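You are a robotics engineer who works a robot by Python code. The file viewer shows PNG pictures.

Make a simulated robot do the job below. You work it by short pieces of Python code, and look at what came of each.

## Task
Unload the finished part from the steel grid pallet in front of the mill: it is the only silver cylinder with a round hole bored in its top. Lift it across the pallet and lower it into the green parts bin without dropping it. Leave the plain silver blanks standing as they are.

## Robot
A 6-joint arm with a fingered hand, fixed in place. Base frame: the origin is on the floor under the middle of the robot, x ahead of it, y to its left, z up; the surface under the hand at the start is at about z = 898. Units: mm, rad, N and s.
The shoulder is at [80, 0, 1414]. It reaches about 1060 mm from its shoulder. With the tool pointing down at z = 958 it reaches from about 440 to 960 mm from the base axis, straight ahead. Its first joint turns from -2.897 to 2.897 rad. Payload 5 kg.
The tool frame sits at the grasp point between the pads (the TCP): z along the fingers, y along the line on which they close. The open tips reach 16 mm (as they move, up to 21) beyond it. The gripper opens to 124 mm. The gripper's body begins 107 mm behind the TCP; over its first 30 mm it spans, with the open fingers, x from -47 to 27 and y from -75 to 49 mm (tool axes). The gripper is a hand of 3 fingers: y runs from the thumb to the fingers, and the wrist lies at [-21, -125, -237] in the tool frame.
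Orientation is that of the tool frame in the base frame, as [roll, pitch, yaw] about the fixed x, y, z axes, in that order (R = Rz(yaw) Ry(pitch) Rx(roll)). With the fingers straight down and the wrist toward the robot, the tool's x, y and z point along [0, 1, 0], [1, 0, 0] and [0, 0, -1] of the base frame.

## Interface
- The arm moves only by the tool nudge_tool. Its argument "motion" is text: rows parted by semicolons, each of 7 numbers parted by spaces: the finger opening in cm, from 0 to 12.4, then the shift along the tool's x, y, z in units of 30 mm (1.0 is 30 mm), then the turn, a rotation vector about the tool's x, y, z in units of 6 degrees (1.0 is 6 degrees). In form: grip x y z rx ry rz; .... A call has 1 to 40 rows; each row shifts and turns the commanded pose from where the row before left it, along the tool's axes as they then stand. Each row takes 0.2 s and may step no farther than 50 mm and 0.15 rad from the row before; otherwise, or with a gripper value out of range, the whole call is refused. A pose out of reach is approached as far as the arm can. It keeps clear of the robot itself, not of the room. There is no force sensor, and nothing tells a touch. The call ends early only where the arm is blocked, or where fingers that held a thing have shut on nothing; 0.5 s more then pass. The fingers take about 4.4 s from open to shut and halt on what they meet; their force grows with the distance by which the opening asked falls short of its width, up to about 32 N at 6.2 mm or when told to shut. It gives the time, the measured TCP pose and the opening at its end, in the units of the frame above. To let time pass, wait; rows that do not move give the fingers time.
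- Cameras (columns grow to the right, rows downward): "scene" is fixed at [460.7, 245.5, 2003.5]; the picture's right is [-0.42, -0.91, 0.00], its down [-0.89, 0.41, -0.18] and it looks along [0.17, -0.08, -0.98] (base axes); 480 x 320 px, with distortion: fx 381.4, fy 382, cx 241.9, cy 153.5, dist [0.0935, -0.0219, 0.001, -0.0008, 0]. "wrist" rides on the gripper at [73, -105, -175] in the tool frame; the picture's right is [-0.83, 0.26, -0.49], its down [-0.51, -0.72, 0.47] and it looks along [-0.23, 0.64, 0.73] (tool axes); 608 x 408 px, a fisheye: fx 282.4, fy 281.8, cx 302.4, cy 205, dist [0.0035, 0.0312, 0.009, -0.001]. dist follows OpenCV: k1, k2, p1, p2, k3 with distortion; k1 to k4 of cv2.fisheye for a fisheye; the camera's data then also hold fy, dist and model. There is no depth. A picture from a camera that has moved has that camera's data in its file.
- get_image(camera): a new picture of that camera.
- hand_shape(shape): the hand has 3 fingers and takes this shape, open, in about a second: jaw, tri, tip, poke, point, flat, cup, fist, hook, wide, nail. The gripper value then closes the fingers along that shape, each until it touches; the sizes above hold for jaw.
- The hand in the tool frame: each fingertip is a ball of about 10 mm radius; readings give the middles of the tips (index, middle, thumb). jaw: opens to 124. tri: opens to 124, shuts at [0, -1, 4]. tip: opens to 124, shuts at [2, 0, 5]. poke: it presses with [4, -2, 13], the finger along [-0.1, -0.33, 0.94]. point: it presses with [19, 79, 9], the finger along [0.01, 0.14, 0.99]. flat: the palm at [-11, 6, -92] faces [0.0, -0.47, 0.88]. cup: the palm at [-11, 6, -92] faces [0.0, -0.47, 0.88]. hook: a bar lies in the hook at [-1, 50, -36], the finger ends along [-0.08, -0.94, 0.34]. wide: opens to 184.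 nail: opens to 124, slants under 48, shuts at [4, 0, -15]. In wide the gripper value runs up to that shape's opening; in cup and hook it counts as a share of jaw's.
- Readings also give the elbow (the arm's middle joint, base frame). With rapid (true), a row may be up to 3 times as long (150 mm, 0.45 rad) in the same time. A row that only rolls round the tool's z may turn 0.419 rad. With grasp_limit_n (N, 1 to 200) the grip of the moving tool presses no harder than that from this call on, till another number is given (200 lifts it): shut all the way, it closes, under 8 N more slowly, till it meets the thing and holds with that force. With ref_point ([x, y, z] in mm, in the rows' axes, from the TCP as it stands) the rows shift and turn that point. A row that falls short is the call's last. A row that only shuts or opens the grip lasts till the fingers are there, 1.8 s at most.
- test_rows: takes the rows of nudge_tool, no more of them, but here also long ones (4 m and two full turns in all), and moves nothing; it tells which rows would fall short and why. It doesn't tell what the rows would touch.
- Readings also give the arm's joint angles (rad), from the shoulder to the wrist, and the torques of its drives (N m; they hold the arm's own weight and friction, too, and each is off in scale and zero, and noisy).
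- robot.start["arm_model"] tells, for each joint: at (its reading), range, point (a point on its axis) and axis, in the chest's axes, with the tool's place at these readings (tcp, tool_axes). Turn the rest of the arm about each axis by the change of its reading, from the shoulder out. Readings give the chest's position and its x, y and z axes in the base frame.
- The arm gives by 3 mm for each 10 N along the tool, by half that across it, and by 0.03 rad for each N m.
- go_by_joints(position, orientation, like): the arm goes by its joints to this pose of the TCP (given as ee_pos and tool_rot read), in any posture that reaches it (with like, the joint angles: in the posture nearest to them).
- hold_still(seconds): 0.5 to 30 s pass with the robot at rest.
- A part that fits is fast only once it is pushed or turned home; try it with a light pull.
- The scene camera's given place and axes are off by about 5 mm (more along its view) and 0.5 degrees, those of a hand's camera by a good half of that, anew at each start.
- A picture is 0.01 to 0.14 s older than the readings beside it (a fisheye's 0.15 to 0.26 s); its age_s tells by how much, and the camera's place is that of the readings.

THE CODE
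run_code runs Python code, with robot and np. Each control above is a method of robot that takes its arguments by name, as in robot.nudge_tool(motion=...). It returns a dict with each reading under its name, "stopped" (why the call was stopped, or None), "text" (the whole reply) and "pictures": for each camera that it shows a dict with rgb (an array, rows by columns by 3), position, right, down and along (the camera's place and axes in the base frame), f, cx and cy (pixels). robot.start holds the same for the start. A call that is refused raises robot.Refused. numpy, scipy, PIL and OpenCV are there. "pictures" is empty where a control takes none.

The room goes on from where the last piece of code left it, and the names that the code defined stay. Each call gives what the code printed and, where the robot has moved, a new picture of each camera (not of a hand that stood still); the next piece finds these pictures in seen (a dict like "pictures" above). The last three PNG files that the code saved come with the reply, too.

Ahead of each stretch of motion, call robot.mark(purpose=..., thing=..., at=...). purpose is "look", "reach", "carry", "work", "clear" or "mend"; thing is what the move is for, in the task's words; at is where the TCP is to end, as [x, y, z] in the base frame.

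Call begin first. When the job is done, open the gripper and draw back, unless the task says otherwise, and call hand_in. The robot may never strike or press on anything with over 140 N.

Request:
begin()

```text
The code runs in /workdir/runs/start0.
time: 0.0
ee_pos: [738.0, -102.1, 1211.1]
tool_rot: [3.142, -0.002, 1.571]
gripper_width: 123.7
shape: jaw
fingertips: [[8.8, 70.2, 3.8], [-15.5, 72.5, 5.0], [0.4, -71.8, 2.0]]
joint angles: [0.227, 0.799, 0.0, 1.808, 0.148, -1.97, -0.126]
joint torques: [3.52, 27.38, 1.04, 8.36, 0.51, 1.79, -0.23]
elbow: [397.2, -73.3, 1151.7]
chest position: [-0.8, 0.4, 1412.9]
chest axes: [[1.0, -0.0002, 0.0], [0.0002, 1.0, 0.0], [0.0, 0.0, 1.0]]
at 0 s; pictures: scene, wrist
```

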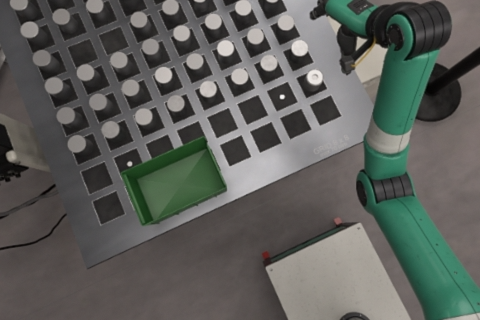

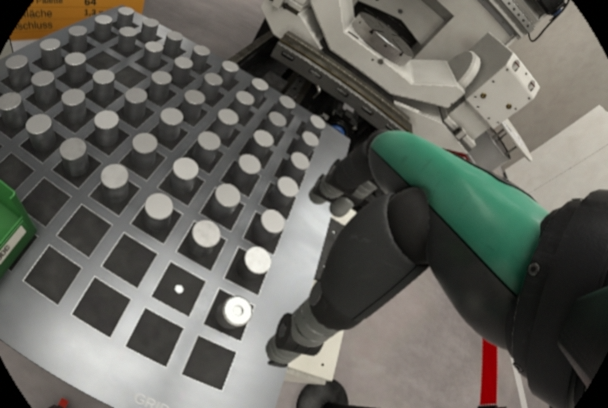

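```python
from PIL import Image
import cv2
print(robot.start.keys())
for k,v in robot.start.items():
    if k not in('pictures','text'): print(k,v)
P=robot.start['pictures']
for c in P:
    print(c,{k:v for k,v in P[c].items() if k!='rgb'})
def save(pic,name,box=None,s=3):
    im=Image.fromarray(pic['rgb'])
    if box: im=im.crop(box)
    im.resize((im.width*s,im.height*s),Image.BICUBIC).save(name)
save(P['scene'],'s.png',None,3)
save(P['wrist'],'w.png',None,3)
save(P['wrist'],'w2.png',(160,210,300,350),8)
```

```text
dict_keys(['stopped', 'text', 'time', 'ee_pos', 'tool_rot', 'gripper_width', 'shape', 'fingertips', 'joint angles', 'joint torques', 'elbow', 'chest position', 'chest axes', 'pictures', 'arm_model'])
stopped None
time 0.0
ee_pos [738.0, -102.1, 1211.1]
tool_rot [3.142, -0.002, 1.571]
gripper_width 123.7
shape jaw
fingertips [[8.8, 70.2, 3.8], [-15.5, 72.5, 5.0], [0.4, -71.8, 2.0]]
joint angles [0.227, 0.799, 0.0, 1.808, 0.148, -1.97, -0.126]
joint torques [3.52, 27.38, 1.04, 8.36, 0.51, 1.79, -0.23]
elbow [397.2, -73.3, 1151.7]
chest position [-0.8, 0.4, 1412.9]
chest axes [[1.0, -0.0002, 0.0], [0.0002, 1.0, 0.0], [0.0, 0.0, 1.0]]
arm_model {'at': [0.22777, 0.79971, 0.0, 1.80781, 0.14783, -1.9703, -0.12497], 'range': [[-2.86234, 2.86234], [-1.15192, 2.16421], [0.0, 0.0], [0.03491, 2.56563], [-2.86234, 2.86234], [-2.00713, 0.95993], [-3.00197, 3.00197]], 'point': [[79.9, 0.0, 106.9], [80.0, 0.0, 0.2], [166.9, -20.1, -86.6], [396.8, -73.4, -260.6], [488.4, -94.6, -179.4], [612.5, -123.4, 36.0], [654.6, -123.4, -19.9]], 'axis': [[0.0, 0.0, -1.0], [-0.2257, -0.9742, 0.0], [0.0, 0.0, 0.0], [-0.2257, -0.9742, 0.0], [0.4958, -0.1149, 0.8608], [-0.0998, -0.9922, -0.0749], [0.6019, -0.0002, -0.7986]], 'slides': [False, False, False, False, False, False, False], 'tcp':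 [737.3, -102.1, -201.4], 'tool_axes': [[0.0003, 1.0, -0.0001], [1.0, -0.0003, 0.0001], [0.0001, -0.0001, -1.0]]}
scene {'position': array([ 460.7,  245.5, 2003.5]), 'right': array([-0.4196, -0.9077,  0.    ]), 'down': array([-0.8922,  0.4124, -0.1843]), 'along': array([ 0.1673, -0.0773, -0.9829]), 'f': 381.4, 'cx': 241.9, 'cy': 153.5, 'fy': 382.0, 'dist': array([ 0.0935, -0.0219,  0.001 , -0.0008,  0.    ]), 'model': 'radial', 'age_s': 0.059}
wrist {'position': array([ 631.6,  -29.8, 1385.9]), 'right': array([ 0.262 , -0.83  ,  0.4925]), 'down': array([-0.7212, -0.5074, -0.4717]), 'along': array([ 0.6414, -0.2316, -0.7315]), 'f': 282.4, 'cx': 302.4, 'cy': 205.0, 'fy': 281.8, 'dist': array([ 0.0035,  0.0312,  0.009 , -0.001 ]), 'model': 'fisheye', 'age_s': 0.237}
at 0 s; pictures: s.png, w.png, w2.png
```

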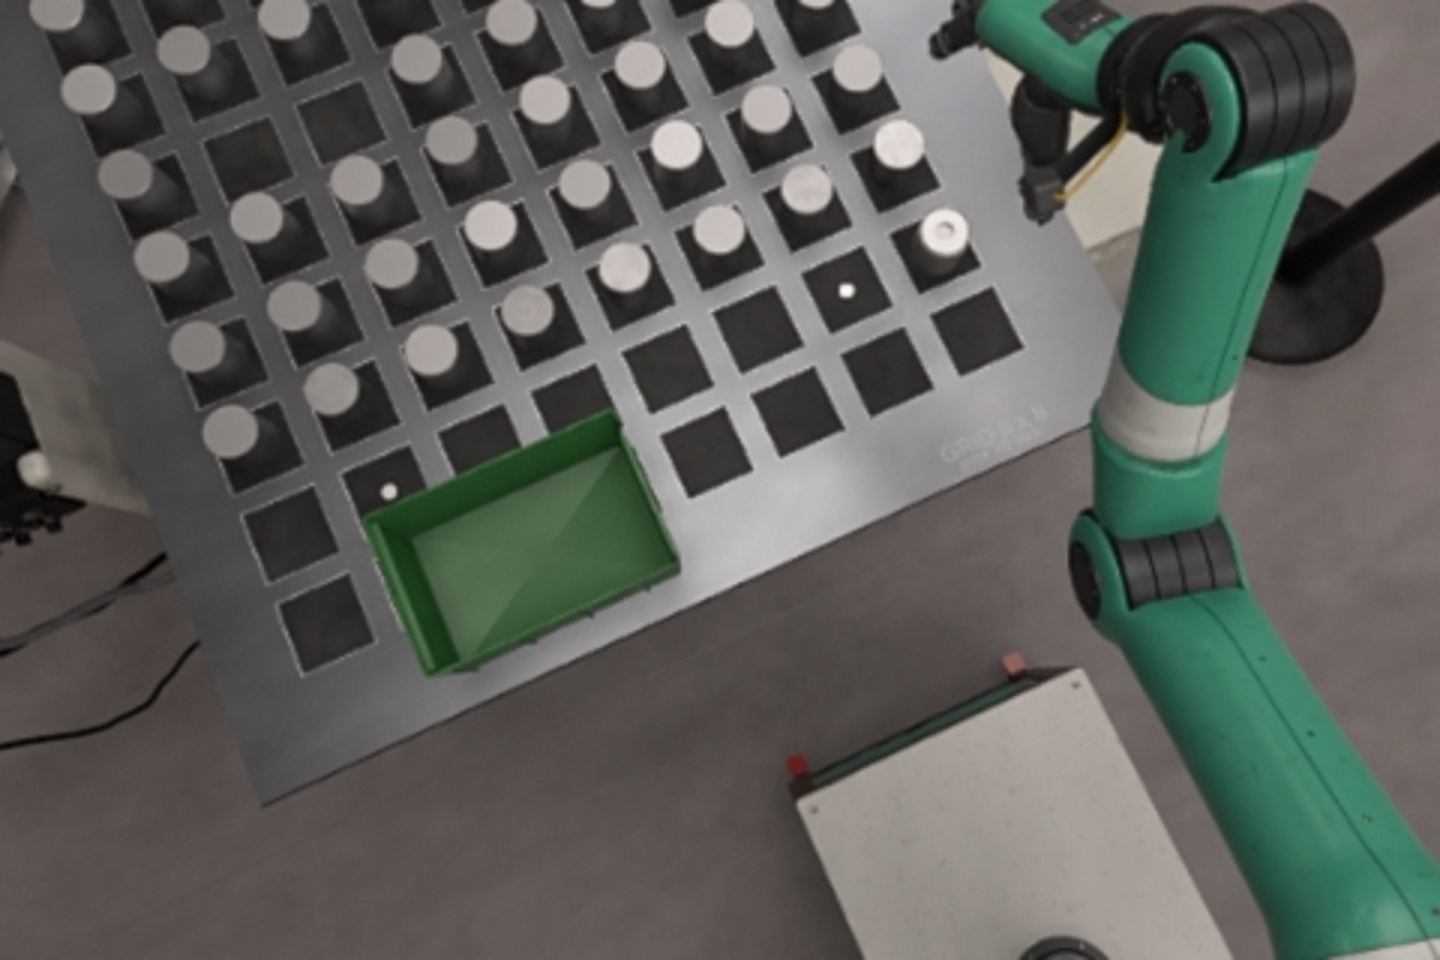

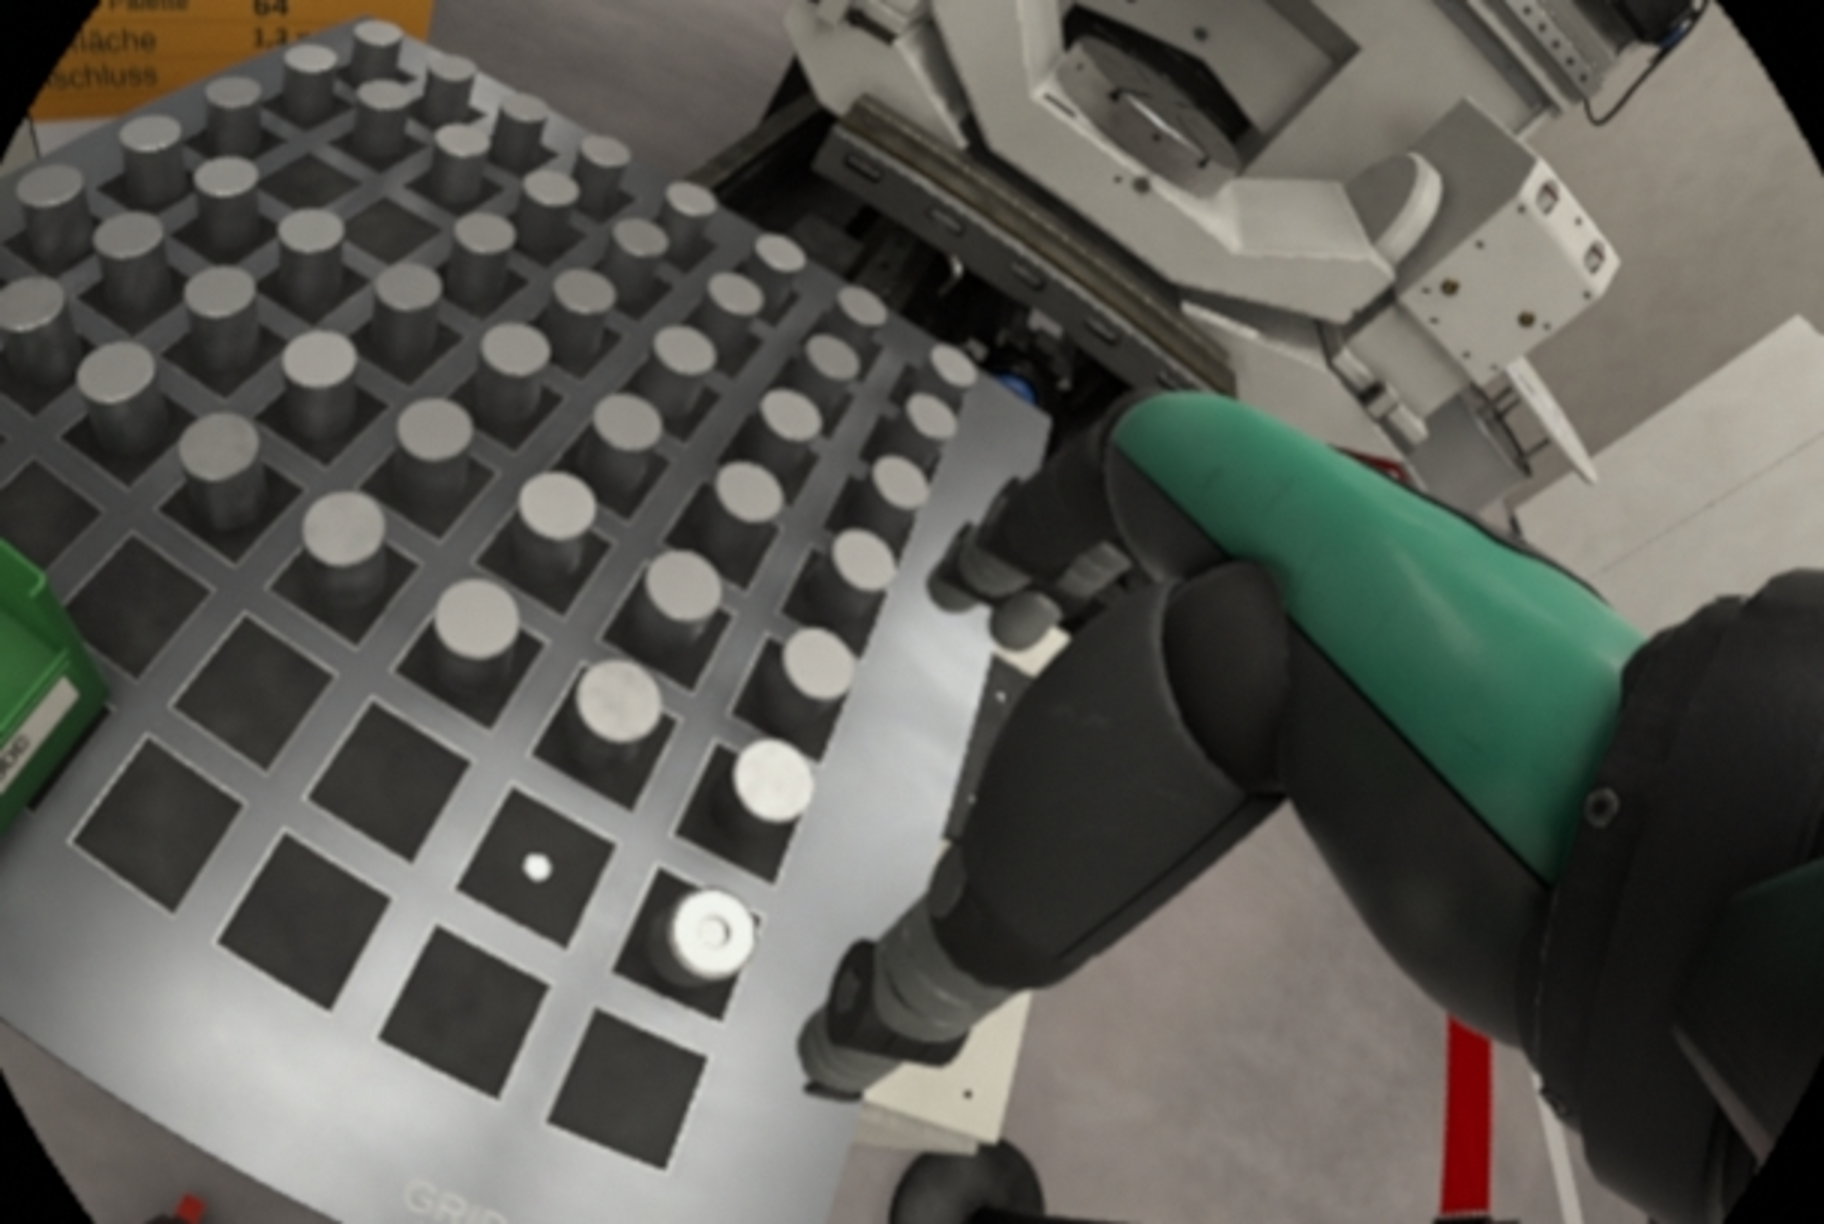

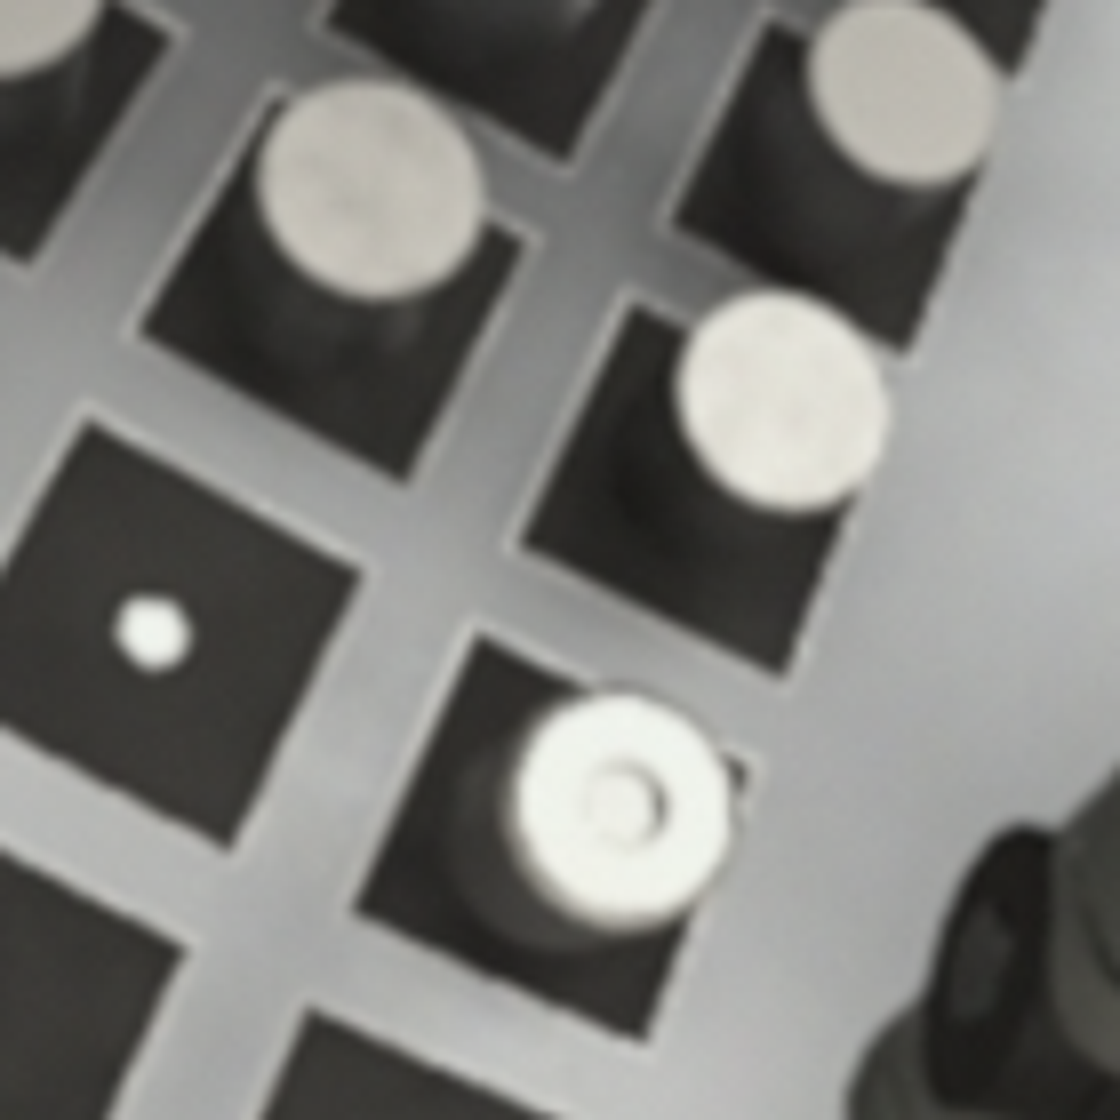

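```python
def ray(p,uv):
    K=np.array([[p['f'],0,p['cx']],[0,p['fy'],p['cy']],[0,0,1.]])
    u=np.array(uv,float).reshape(1,1,2)
    if p['model']=='fisheye': n=cv2.fisheye.undistortPoints(u,K,np.array(p['dist']))
    else: n=cv2.undistortPoints(u,K,np.array(p['dist']))
    x,y=n.ravel()
    d=x*p['right']+y*p['down']+p['along']
    return np.array(p['position']),d/np.linalg.norm(d)
def proj(p,X):
    K=np.array([[p['f'],0,p['cx']],[0,p['fy'],p['cy']],[0,0,1.]])
    R=np.array([p['right'],p['down'],p['along']])
    Xc=(np.atleast_2d(X).astype(float)-p['position'])@R.T
    if p['model']=='fisheye': u,_=cv2.fisheye.projectPoints(Xc.reshape(-1,1,3),np.zeros(3),np.zeros(3),K,np.array(p['dist']))
    else: u,_=cv2.projectPoints(Xc.reshape(-1,1,3),np.zeros(3),np.zeros(3),K,np.array(p['dist']))
    return u.reshape(-1,2)
def onz(p,uv,z):
    o,d=ray(p,uv); return o+d*(z-o[2])/d[2]
def tri(*rs):
    A=np.zeros((3,3));b=np.zeros(3)
    for o,d in rs:
        M=np.eye(3)-np.outer(d,d);A+=M;b+=M@o
    X=np.linalg.solve(A,b)
    return X,[np.linalg.norm(np.cross(X-o,d)) for o,d in rs]
np.set_printoptions(precision=1,suppress=True)
S,W=P['scene'],P['wrist']
f3=lambda u:(np.array(u)+.5)/3-.5
pairs={'part':((944,231),(713,932)),'b1':((898,143),(773,780)),'b2':((807,188),(618,700)),'b3':((718,229),(476,618)),'b4':((624,267),(343,527)),'b5':((526,310),(218,447)),'b6':((431,349),(116,373)),
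'c1':((857,68),(818,663)),'c2':((766,108),(683,585)),
'dot':((846,290),(537,866)),
'k1':((1025,346),(667,1170)),'k2':((992,286),(708,1056)),'k3':((930,315),(596,1008)),'k4':((961,377),(546,1122)),
'm1':((753,467),(174,912)),'m2':((722,406),(243,805)),'m3':((660,436),(147,735)),'m4':((690,498),(68,842)),
'binc':((612,410),(0,540))}
for k,(a,b) in pairs.items():
    X,e=tri(ray(S,f3(a)),ray(W,f3(b)));print(k,X,np.array(e))
save(S,'s2.png',(105,120,245,240),9)
save(S,'s3.png',(260,30,360,130),10)
save(W,'w2.png',(0,160,80,300),8)
```

```text
part [ 761.7 -131.4  926.3] [2.3 2.3]
b1 [ 867.5 -132.2  920. ] [1.5 1.5]
b2 [856.3 -24.7 936.1] [2.2 2.2]
b3 [854.6  72.5 935.6] [2.3 2.3]
b4 [855.8 172.4 939.7] [2.5 2.5]
b5 [855.1 275.9 937.9] [3.4 3.4]
b6 [855.6 373.  940.1] [3.8 3.8]
c1 [ 953.  -126.2  932.1] [0.7 0.7]
c2 [950.4 -23.6 935.6] [1.7 1.7]
dot [759.6 -28.1 883.1] [2.3 2.3]
k1 [ 627.8 -158.3  908.2] [2.2 2.2]
k2 [ 698.8 -161.3  895.2] [2. 2.]
k3 [698.6 -92.6 890.1] [2.2 2.2]
k4 [627.4 -90.9 895.4] [2.4 2.4]
m1 [630.1 135.4 892.3] [4.1 4.1]
m2 [700.4 137.5 885.7] [3.8 3.8]
m3 [699.  207.  891.3] [2.1 2.1]
m4 [627.5 205.1 897.1] [3.9 3.9]
binc [ 702.1  240.6 1054.9] [1.2 1.2]
at 0 s; pictures: s2.png, s3.png, w2.png
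```

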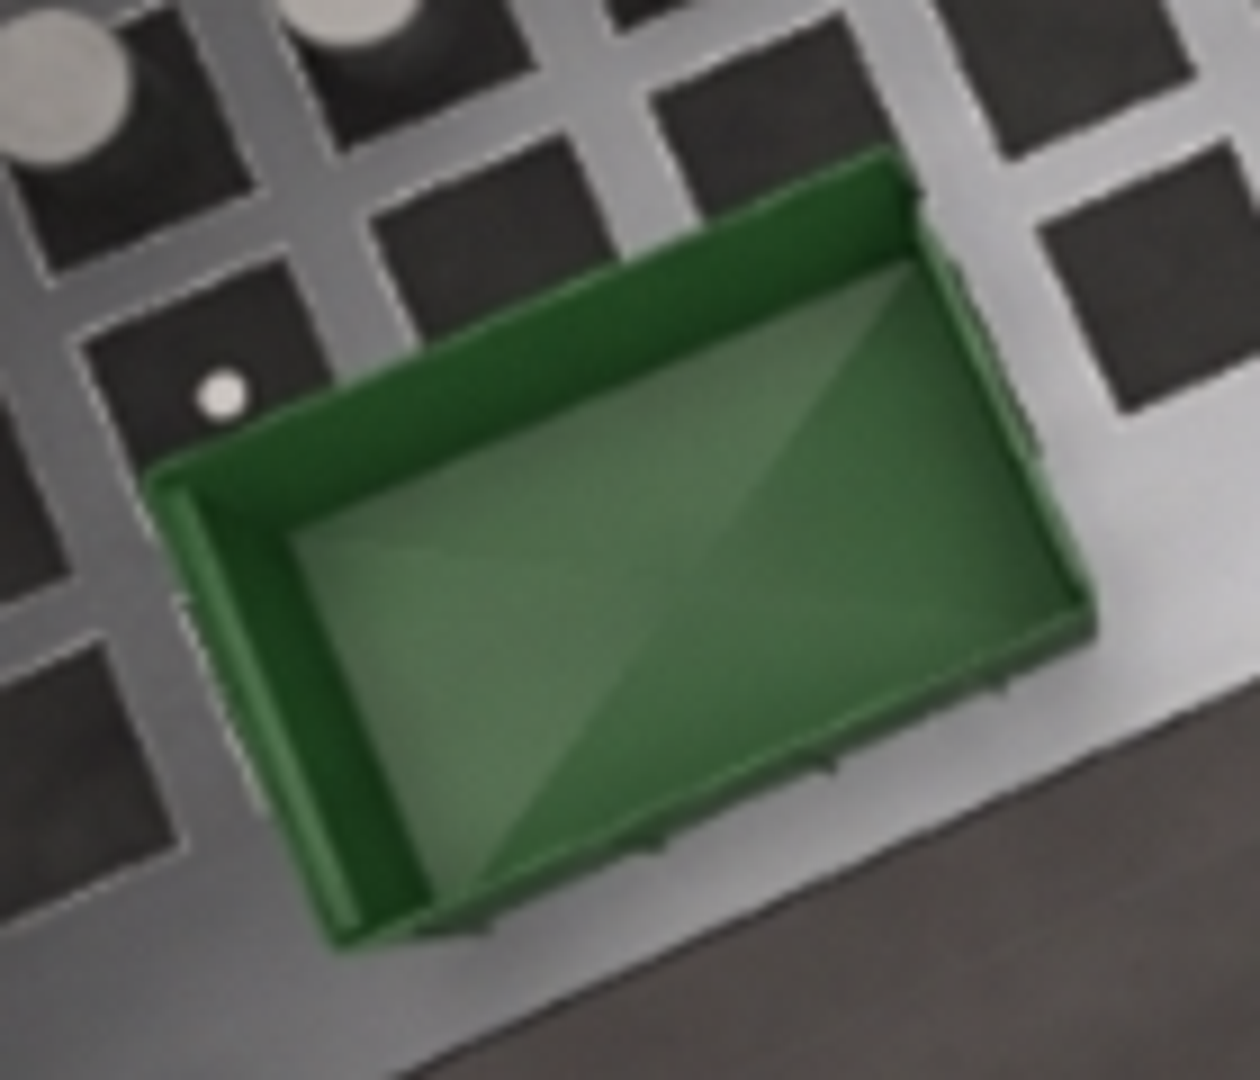

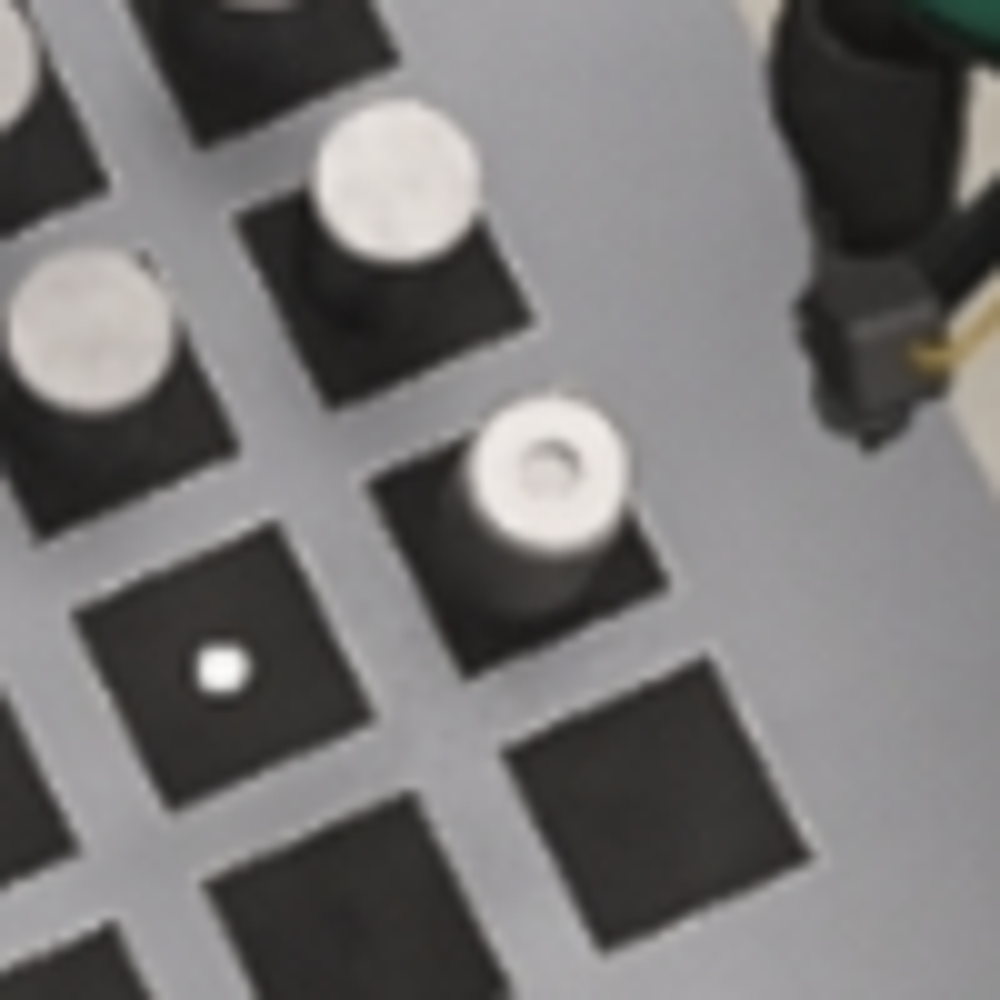

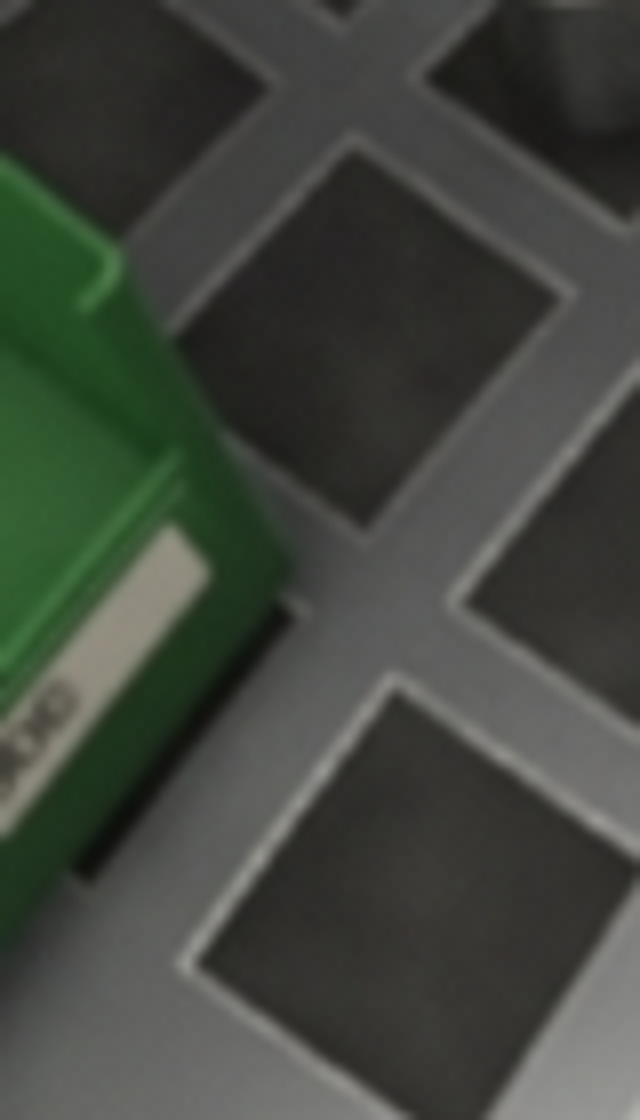

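```python
def rect(p,z,x0=500,x1=1300,y0=-300,y1=700,res=1.):
    xs=np.arange(x1,x0,-res);ys=np.arange(y1,y0,-res)
    X,Y=np.meshgrid(xs,ys,indexing='ij')
    u=proj(p,np.c_[X.ravel(),Y.ravel(),np.full(X.size,z)]).reshape(*X.shape,2).astype(np.float32)
    return cv2.remap(p['rgb'],u[...,0],u[...,1],cv2.INTER_CUBIC),xs,ys
def avg(cam,n=8):
    ps=[robot.get_image(camera=cam)['pictures'][cam] for i in range(n)]
    p=dict(ps[-1]);p['rgb']=np.mean([q['rgb'].astype(float) for q in ps],0).round().astype(np.uint8);return p
S=avg('scene',4);W=avg('wrist',4)
rs,xs,ys=rect(S,898);rw,_,_=rect(W,898)
Image.fromarray(rs).save('rs.png');Image.fromarray(rw).save('rw.png')
```

```text
at 0 s; pictures: rs.png, rw.png
```

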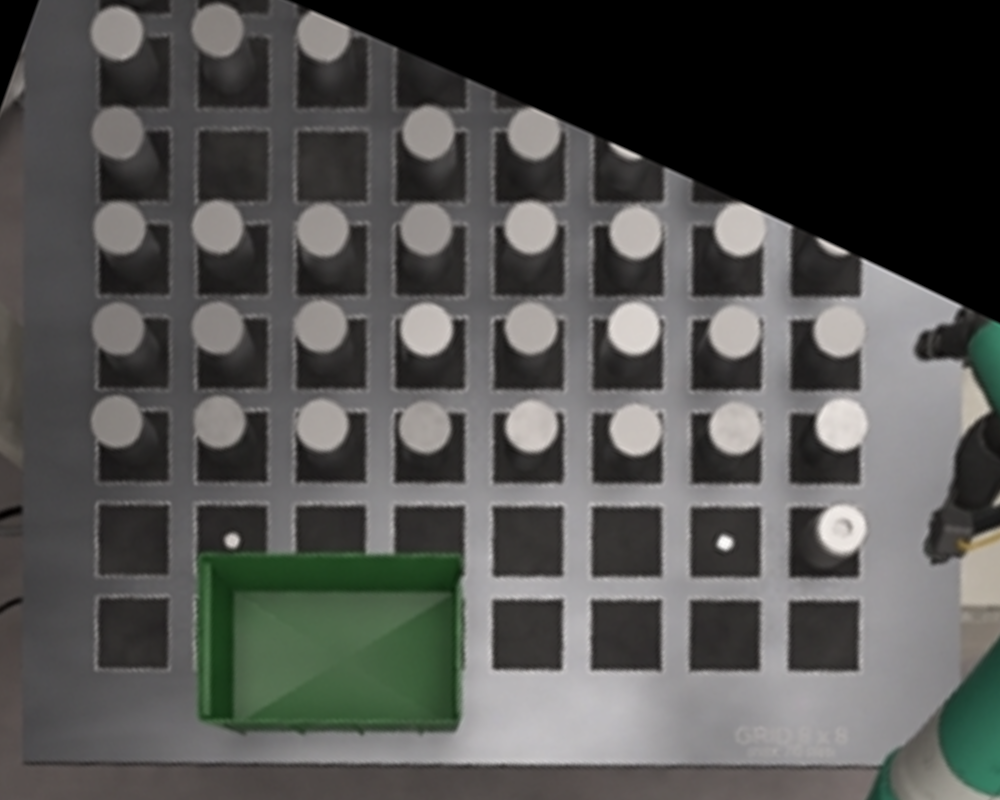

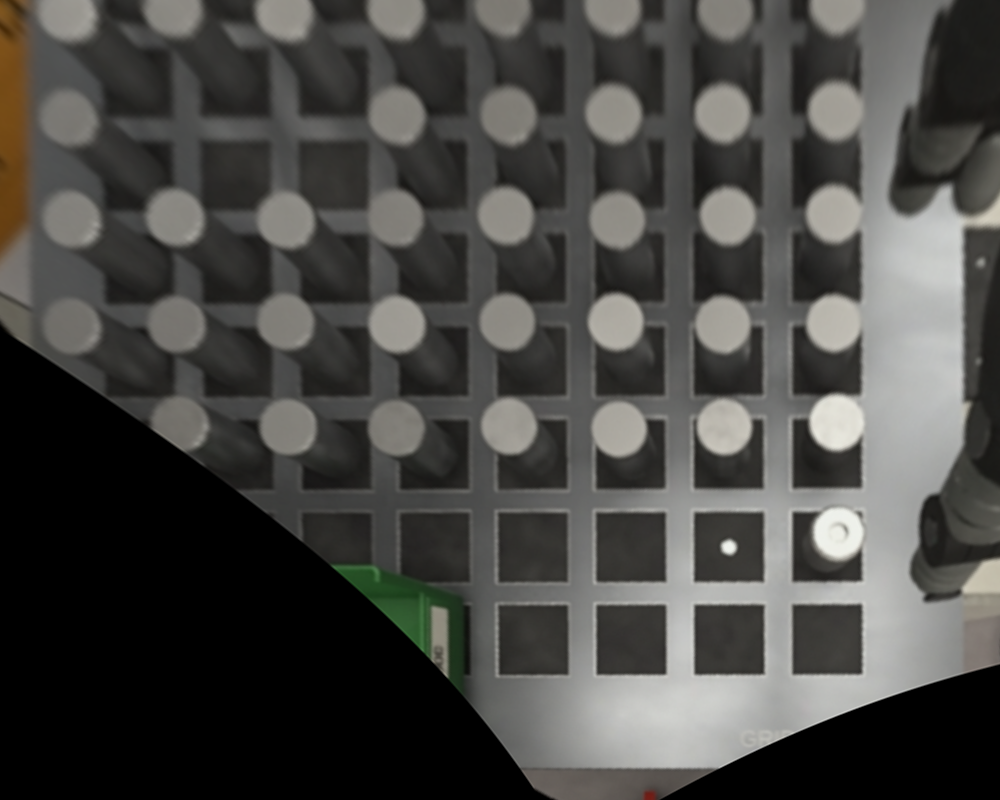

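```python
from scipy.spatial.transform import Rotation as Rot, Slerp
from scipy.optimize import least_squares
am=robot.start['arm_model'];chest=np.array(robot.start['chest position'])
def fk(q):
    T=np.eye(4);pts=[]
    for i in range(7):
        a=np.array(am['axis'][i]);p=np.array(am['point'][i])
        pts.append((T@np.r_[p,1])[:3]+chest)
        if np.linalg.norm(a)<.5: continue
        R=Rot.from_rotvec(a/np.linalg.norm(a)*(q[i]-am['at'][i])).as_matrix()
        M=np.eye(4);M[:3,:3]=R;M[:3,3]=p-R@p;T=T@M
    return (T@np.r_[am['tcp'],1])[:3]+chest,T[:3,:3]@np.array(am['tool_axes']).T,pts
idx=[0,1,3,4,5,6];lo=np.array(am['range'])[idx,0];hi=np.array(am['range'])[idx,1]
def ik(p,R,q0):
    def f(v):
        q=np.zeros(7);q[idx]=v;a,B,_=fk(q)
        return np.r_[a-p,300*Rot.from_matrix(B@R.T).as_rotvec()]
    r=least_squares(f,np.clip(np.array(q0)[idx],lo+1e-4,hi-1e-4),bounds=(lo,hi))
    q=np.zeros(7);q[idx]=r.x;return q,np.linalg.norm(r.fun)
R0=np.array([[0,1,0],[1,0,0],[0,0,-1.]]).T
def Ry_(deg): return Rot.from_euler('z',deg,degrees=True).as_matrix()@R0
np.set_printoptions(precision=2,suppress=True)
q0=np.array(robot.start['joint angles'])
for yaw in (-90,-60,0,45,60,75,90):
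    print('yaw',yaw)
    q=q0
    for p in ([754,-127,1030],[754,-127,934],[740,-100,1080],[635,353,1080],[635,353,938]):
        q,e=ik(np.array(p,float),Ry_(yaw),q);print('  ',p,q,round(e,1),'elbow',fk(q)[2][3])
```

```text
yaw -90
   [754, -127, 1030] [ 0.    0.74  0.    1.31 -0.7  -1.95  1.26] 0.0 elbow [ 387.85   -0.81 1132.92]
   [754, -127, 934] [ 0.    0.67  0.    1.17 -0.66 -1.78  1.4 ] 0.0 elbow [ 367.37   -0.73 1111.9 ]
   [740, -100, 1080] [-0.04  0.75  0.    1.41 -0.75 -2.01  1.21] 18.3 elbow [ 390.13   12.12 1135.7 ]
   [635, 353, 1080] [-0.73  1.42  0.    0.03 -0.5  -1.98  2.24] 45.9 elbow [ 390.24  276.82 1388.08]
   [635, 353, 938] [-0.73  1.23  0.    0.03 -0.47 -1.77  2.34] 21.8 elbow [ 381.03  270.14 1313.47]
yaw -60
   [754, -127, 1030] [ 0.05  0.6   0.    1.56 -0.54 -1.75  0.78] 0.0 elbow [ 346.72  -13.09 1093.7 ]
   [754, -127, 934] [ 0.05  0.51  0.    1.44 -0.53 -1.56  0.89] 0.0 elbow [ 317.3   -11.61 1071.15]
   [740, -100, 1080] [ 0.01  0.64  0.    1.66 -0.58 -1.88  0.74] 0.0 elbow [ 357.57   -1.02 1102.82]
   [635, 353, 1080] [-0.76  0.77  0.    1.32 -0.78 -2.01  1.39] 48.0 elbow [ 309.12  217.34 1141.34]
   [635, 353, 938] [-0.76  0.67  0.    1.17 -0.68 -1.93  1.59] 0.0 elbow [ 289.26  199.52 1113.08]
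yaw 0
   [754, -127, 1030] [ 0.26  0.55  0.    1.66  0.16 -1.58 -0.21] 0.0 elbow [ 321.12  -65.02 1079.99]
   [754, -127, 934] [ 0.26  0.45  0.    1.54  0.16 -1.36 -0.25] 0.0 elbow [ 289.26  -56.41 1057.55]
   [740, -100, 1080] [ 0.22  0.58  0.    1.77  0.14 -1.71 -0.16] 0.0 elbow [ 332.62  -57.16 1087.17]
   [635, 353, 1080] [-0.66  0.57  0.    1.79 -0.39 -1.8   0.46] 0.0 elbow [ 282.28  156.55 1084.24]
   [635, 353, 938] [-0.66  0.4   0.    1.64 -0.38 -1.5   0.58] 0.0 elbow [ 235.33  120.47 1045.7 ]
yaw 45
   [754, -127, 1030] [ 0.37  0.72  0.    1.35  0.59 -1.74 -0.95] 0.0 elbow [ 361.46 -107.86 1126.09]
   [754, -127, 934] [ 0.37  0.64  0.    1.22  0.58 -1.56 -1.07] 0.0 elbow [ 340.96 -100.   1104.6 ]
   [740, -100, 1080] [ 0.33  0.72  0.    1.49  0.6  -1.84 -0.84] 0.0 elbow [ 366.46  -99.2  1127.92]
   [635, 353, 1080] [-0.48  0.57  0.    1.79  0.19 -1.73 -0.22] 0.0 elbow [ 306.58  117.88 1084.06]
   [635, 353, 938] [-0.48  0.4   0.    1.64  0.19 -1.42 -0.28] 0.0 elbow [ 253.9    90.67 1045.54]
yaw 60
   [754, -127, 1030] [ 0.37  0.8   0.    1.19  0.66 -1.82 -1.19] 0.0 elbow [ 382.32 -117.87 1152.53]
   [754, -127, 934] [ 0.37  0.74  0.    1.04  0.64 -1.65 -1.32] 0.0 elbow [ 367.12 -111.95 1133.37]
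   [740, -100, 1080] [ 0.34  0.8   0.    1.35  0.68 -1.92 -1.07] 0.0 elbow [ 384.6  -108.1  1150.94]
   [635, 353, 1080] [-0.43  0.6   0.    1.72  0.36 -1.76 -0.44] 0.0 elbow [ 322.86  111.76 1093.73]
   [635, 353, 938] [-0.43  0.44  0.    1.57  0.36 -1.47 -0.56] 0.0 elbow [ 272.83   88.9  1054.71]
yaw 75
   [754, -127, 1030] [ 0.37  0.9   0.    1.    0.68 -1.89 -1.45] 0.0 elbow [ 405.24 -124.23 1185.2 ]
   [754, -127, 934] [ 0.37  0.86  0.    0.82  0.65 -1.72 -1.59] 0.0 elbow [ 396.6  -120.93 1171.64]
   [740, -100, 1080] [ 0.34  0.88  0.    1.19  0.72 -2.   -1.31] 0.0 elbow [ 404.46 -113.08 1178.37]
   [635, 353, 1080] [-0.39  0.65  0.    1.62  0.51 -1.81 -0.67] 0.0 elbow [ 341.51  109.64 1108.1 ]
   [635, 353, 938] [-0.39  0.5   0.    1.47  0.5  -1.54 -0.82] 0.0 elbow [ 296.11   90.75 1068.78]
yaw 90
   [754, -127, 1030] [ 0.35  1.01  0.    0.78  0.66 -1.95 -1.72] 0.0 elbow [ 429.53 -126.52 1226.2 ]
   [754, -127, 934] [ 0.35  1.02  0.    0.49  0.61 -1.73 -1.89] 0.0 elbow [ 431.99 -127.41 1231.52]
   [740, -100, 1080] [ 0.32  1.01  0.    0.88  0.7  -2.01 -1.6 ] 21.3 elbow [ 433.86 -115.97 1227.51]
   [635, 353, 1080] [-0.38  0.72  0.    1.5   0.63 -1.88 -0.89] 0.0 elbow [ 361.15  111.72 1126.95]
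   [635, 353, 938] [-0.38  0.58  0.    1.34  0.6  -1.63 -1.07] 0.0 elbow [ 321.82   96.2  1087.95]
at 0 s; pictures: none, as the robot has not moved
```

```python
cmd={'p':np.array([737.6,-102.1,1211.3]),'R':R0.copy()}
def rows_for(poses):
    p,R=cmd['p'],cmd['R'];out=[]
    for g,p1,R1 in poses:
        d=R.T@(p1-p)/30;r=np.degrees(Rot.from_matrix(R.T@R1).as_rotvec())/6
        out.append(' '.join('%.4f'%v for v in [g,*d,*r]));p,R=p1,R1
    return '; '.join(out)
def line(p1,R1,g,n):
    p0,Ra=cmd['p'],cmd['R'];sl=Slerp([0,1],Rot.from_matrix([Ra,R1]))
    t=np.arange(1,n+1)/n;s=np.clip(0.3*t+0.7*(3*t**2-2*t**3),0,1)
    return [(g,p0+(np.array(p1,float)-p0)*k,sl(k).as_matrix()) for k in s]
def go(poses,**kw):
    r=robot.nudge_tool(motion=rows_for(poses),**kw)
    cmd['p'],cmd['R']=poses[-1][1],poses[-1][2]
    print(r['text']);return r
Rg=Ry_(60)
part=np.array([754.5,-127,945.])
pre=np.r_[part[:2],1005]+2*Rg[:,0]
path=line(pre,Rg,9.0,12)
t=robot.test_rows(motion=rows_for(path));print(t['text'])
```

```text
every row is in reach
fingertips at the last pose, as now bent (base frame): [[780.0, -60.0, 1002.0], [802.0, -72.0, 1001.0], [716.0, -188.0, 1004.0]]
at 0 s; pictures: scene, wrist
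```

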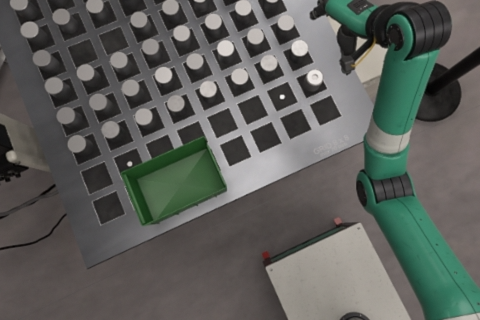

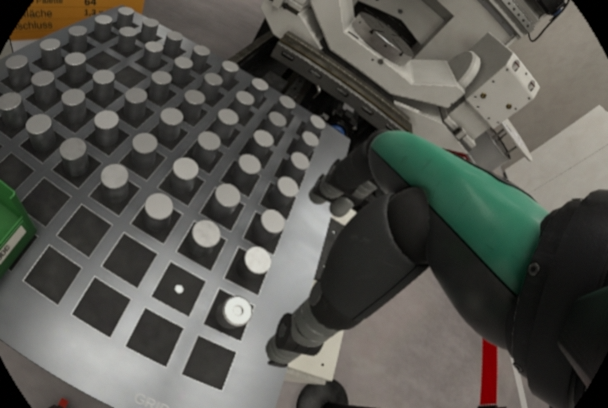

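```python
robot.mark(purpose='reach',thing='finished part (silver cylinder with the bored hole)',at=[float(pre[0]),float(pre[1]),933.])
r=go(line(pre,Rg,8.0,12))
```

```text
time: 2.9
ee_pos: [751.8, -127.3, 1003.4]
tool_rot: [3.14, -0.001, 2.619]
gripper_width: 79.7
shape: jaw
fingertips: [[8.6, 48.8, 5.0], [-16.4, 49.7, 5.1], [0.0, -50.5, 4.1]]
joint angles: [0.372, 0.773, 0.0, 1.171, 0.658, -1.778, -1.225]
joint torques: [4.36, 30.85, 0.87, 11.67, 1.5, 1.1, -0.3]
elbow: [376.8, -113.0, 1146.3]
joints allow a turn about the tool's z of: [2.793, -0.698]
chest position: [-0.8, 0.4, 1412.9]
chest axes: [[1.0, -0.0002, 0.0], [0.0002, 1.0, 0.0], [0.0, 0.0, 1.0]]
at 3 s; pictures: scene, wrist
```

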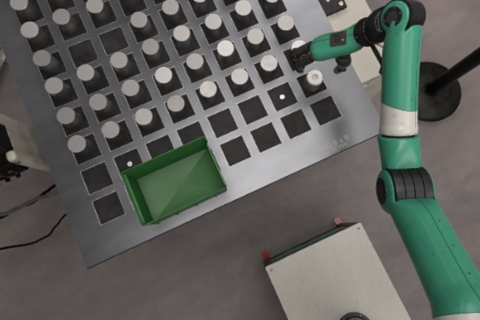

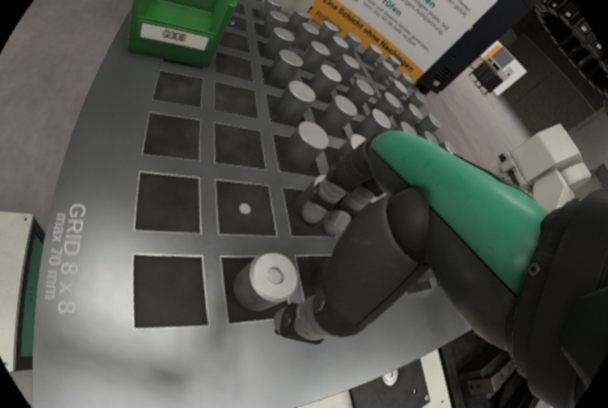

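```python
W2=avg('wrist',4)
print({k:v for k,v in W2.items() if k!='rgb'})
save(W2,'w2.png',(205,230,325,340),10)
save(W2,'w3.png',(110,0,260,110),8)
a,_,_=rect(W2,898,600,900,-220,80,1/2.5);b,_,_=rect(W2,946,600,900,-220,80,1/2.5)
Image.fromarray(np.hstack([a,b])).save('rw.png')
```

```text
{'position': array([ 636. , -181.4, 1177.8]), 'right': array([ 0.85, -0.19,  0.49]), 'down': array([ 0.08, -0.88, -0.47]), 'along': array([ 0.52,  0.44, -0.73]), 'f': 282.4, 'cx': 302.4, 'cy': 205.0, 'fy': 281.8, 'dist': array([ 0.  ,  0.03,  0.01, -0.  ]), 'model': 'fisheye', 'age_s': 0.234}
at 3 s; pictures: w2.png, w3.png, rw.png
```

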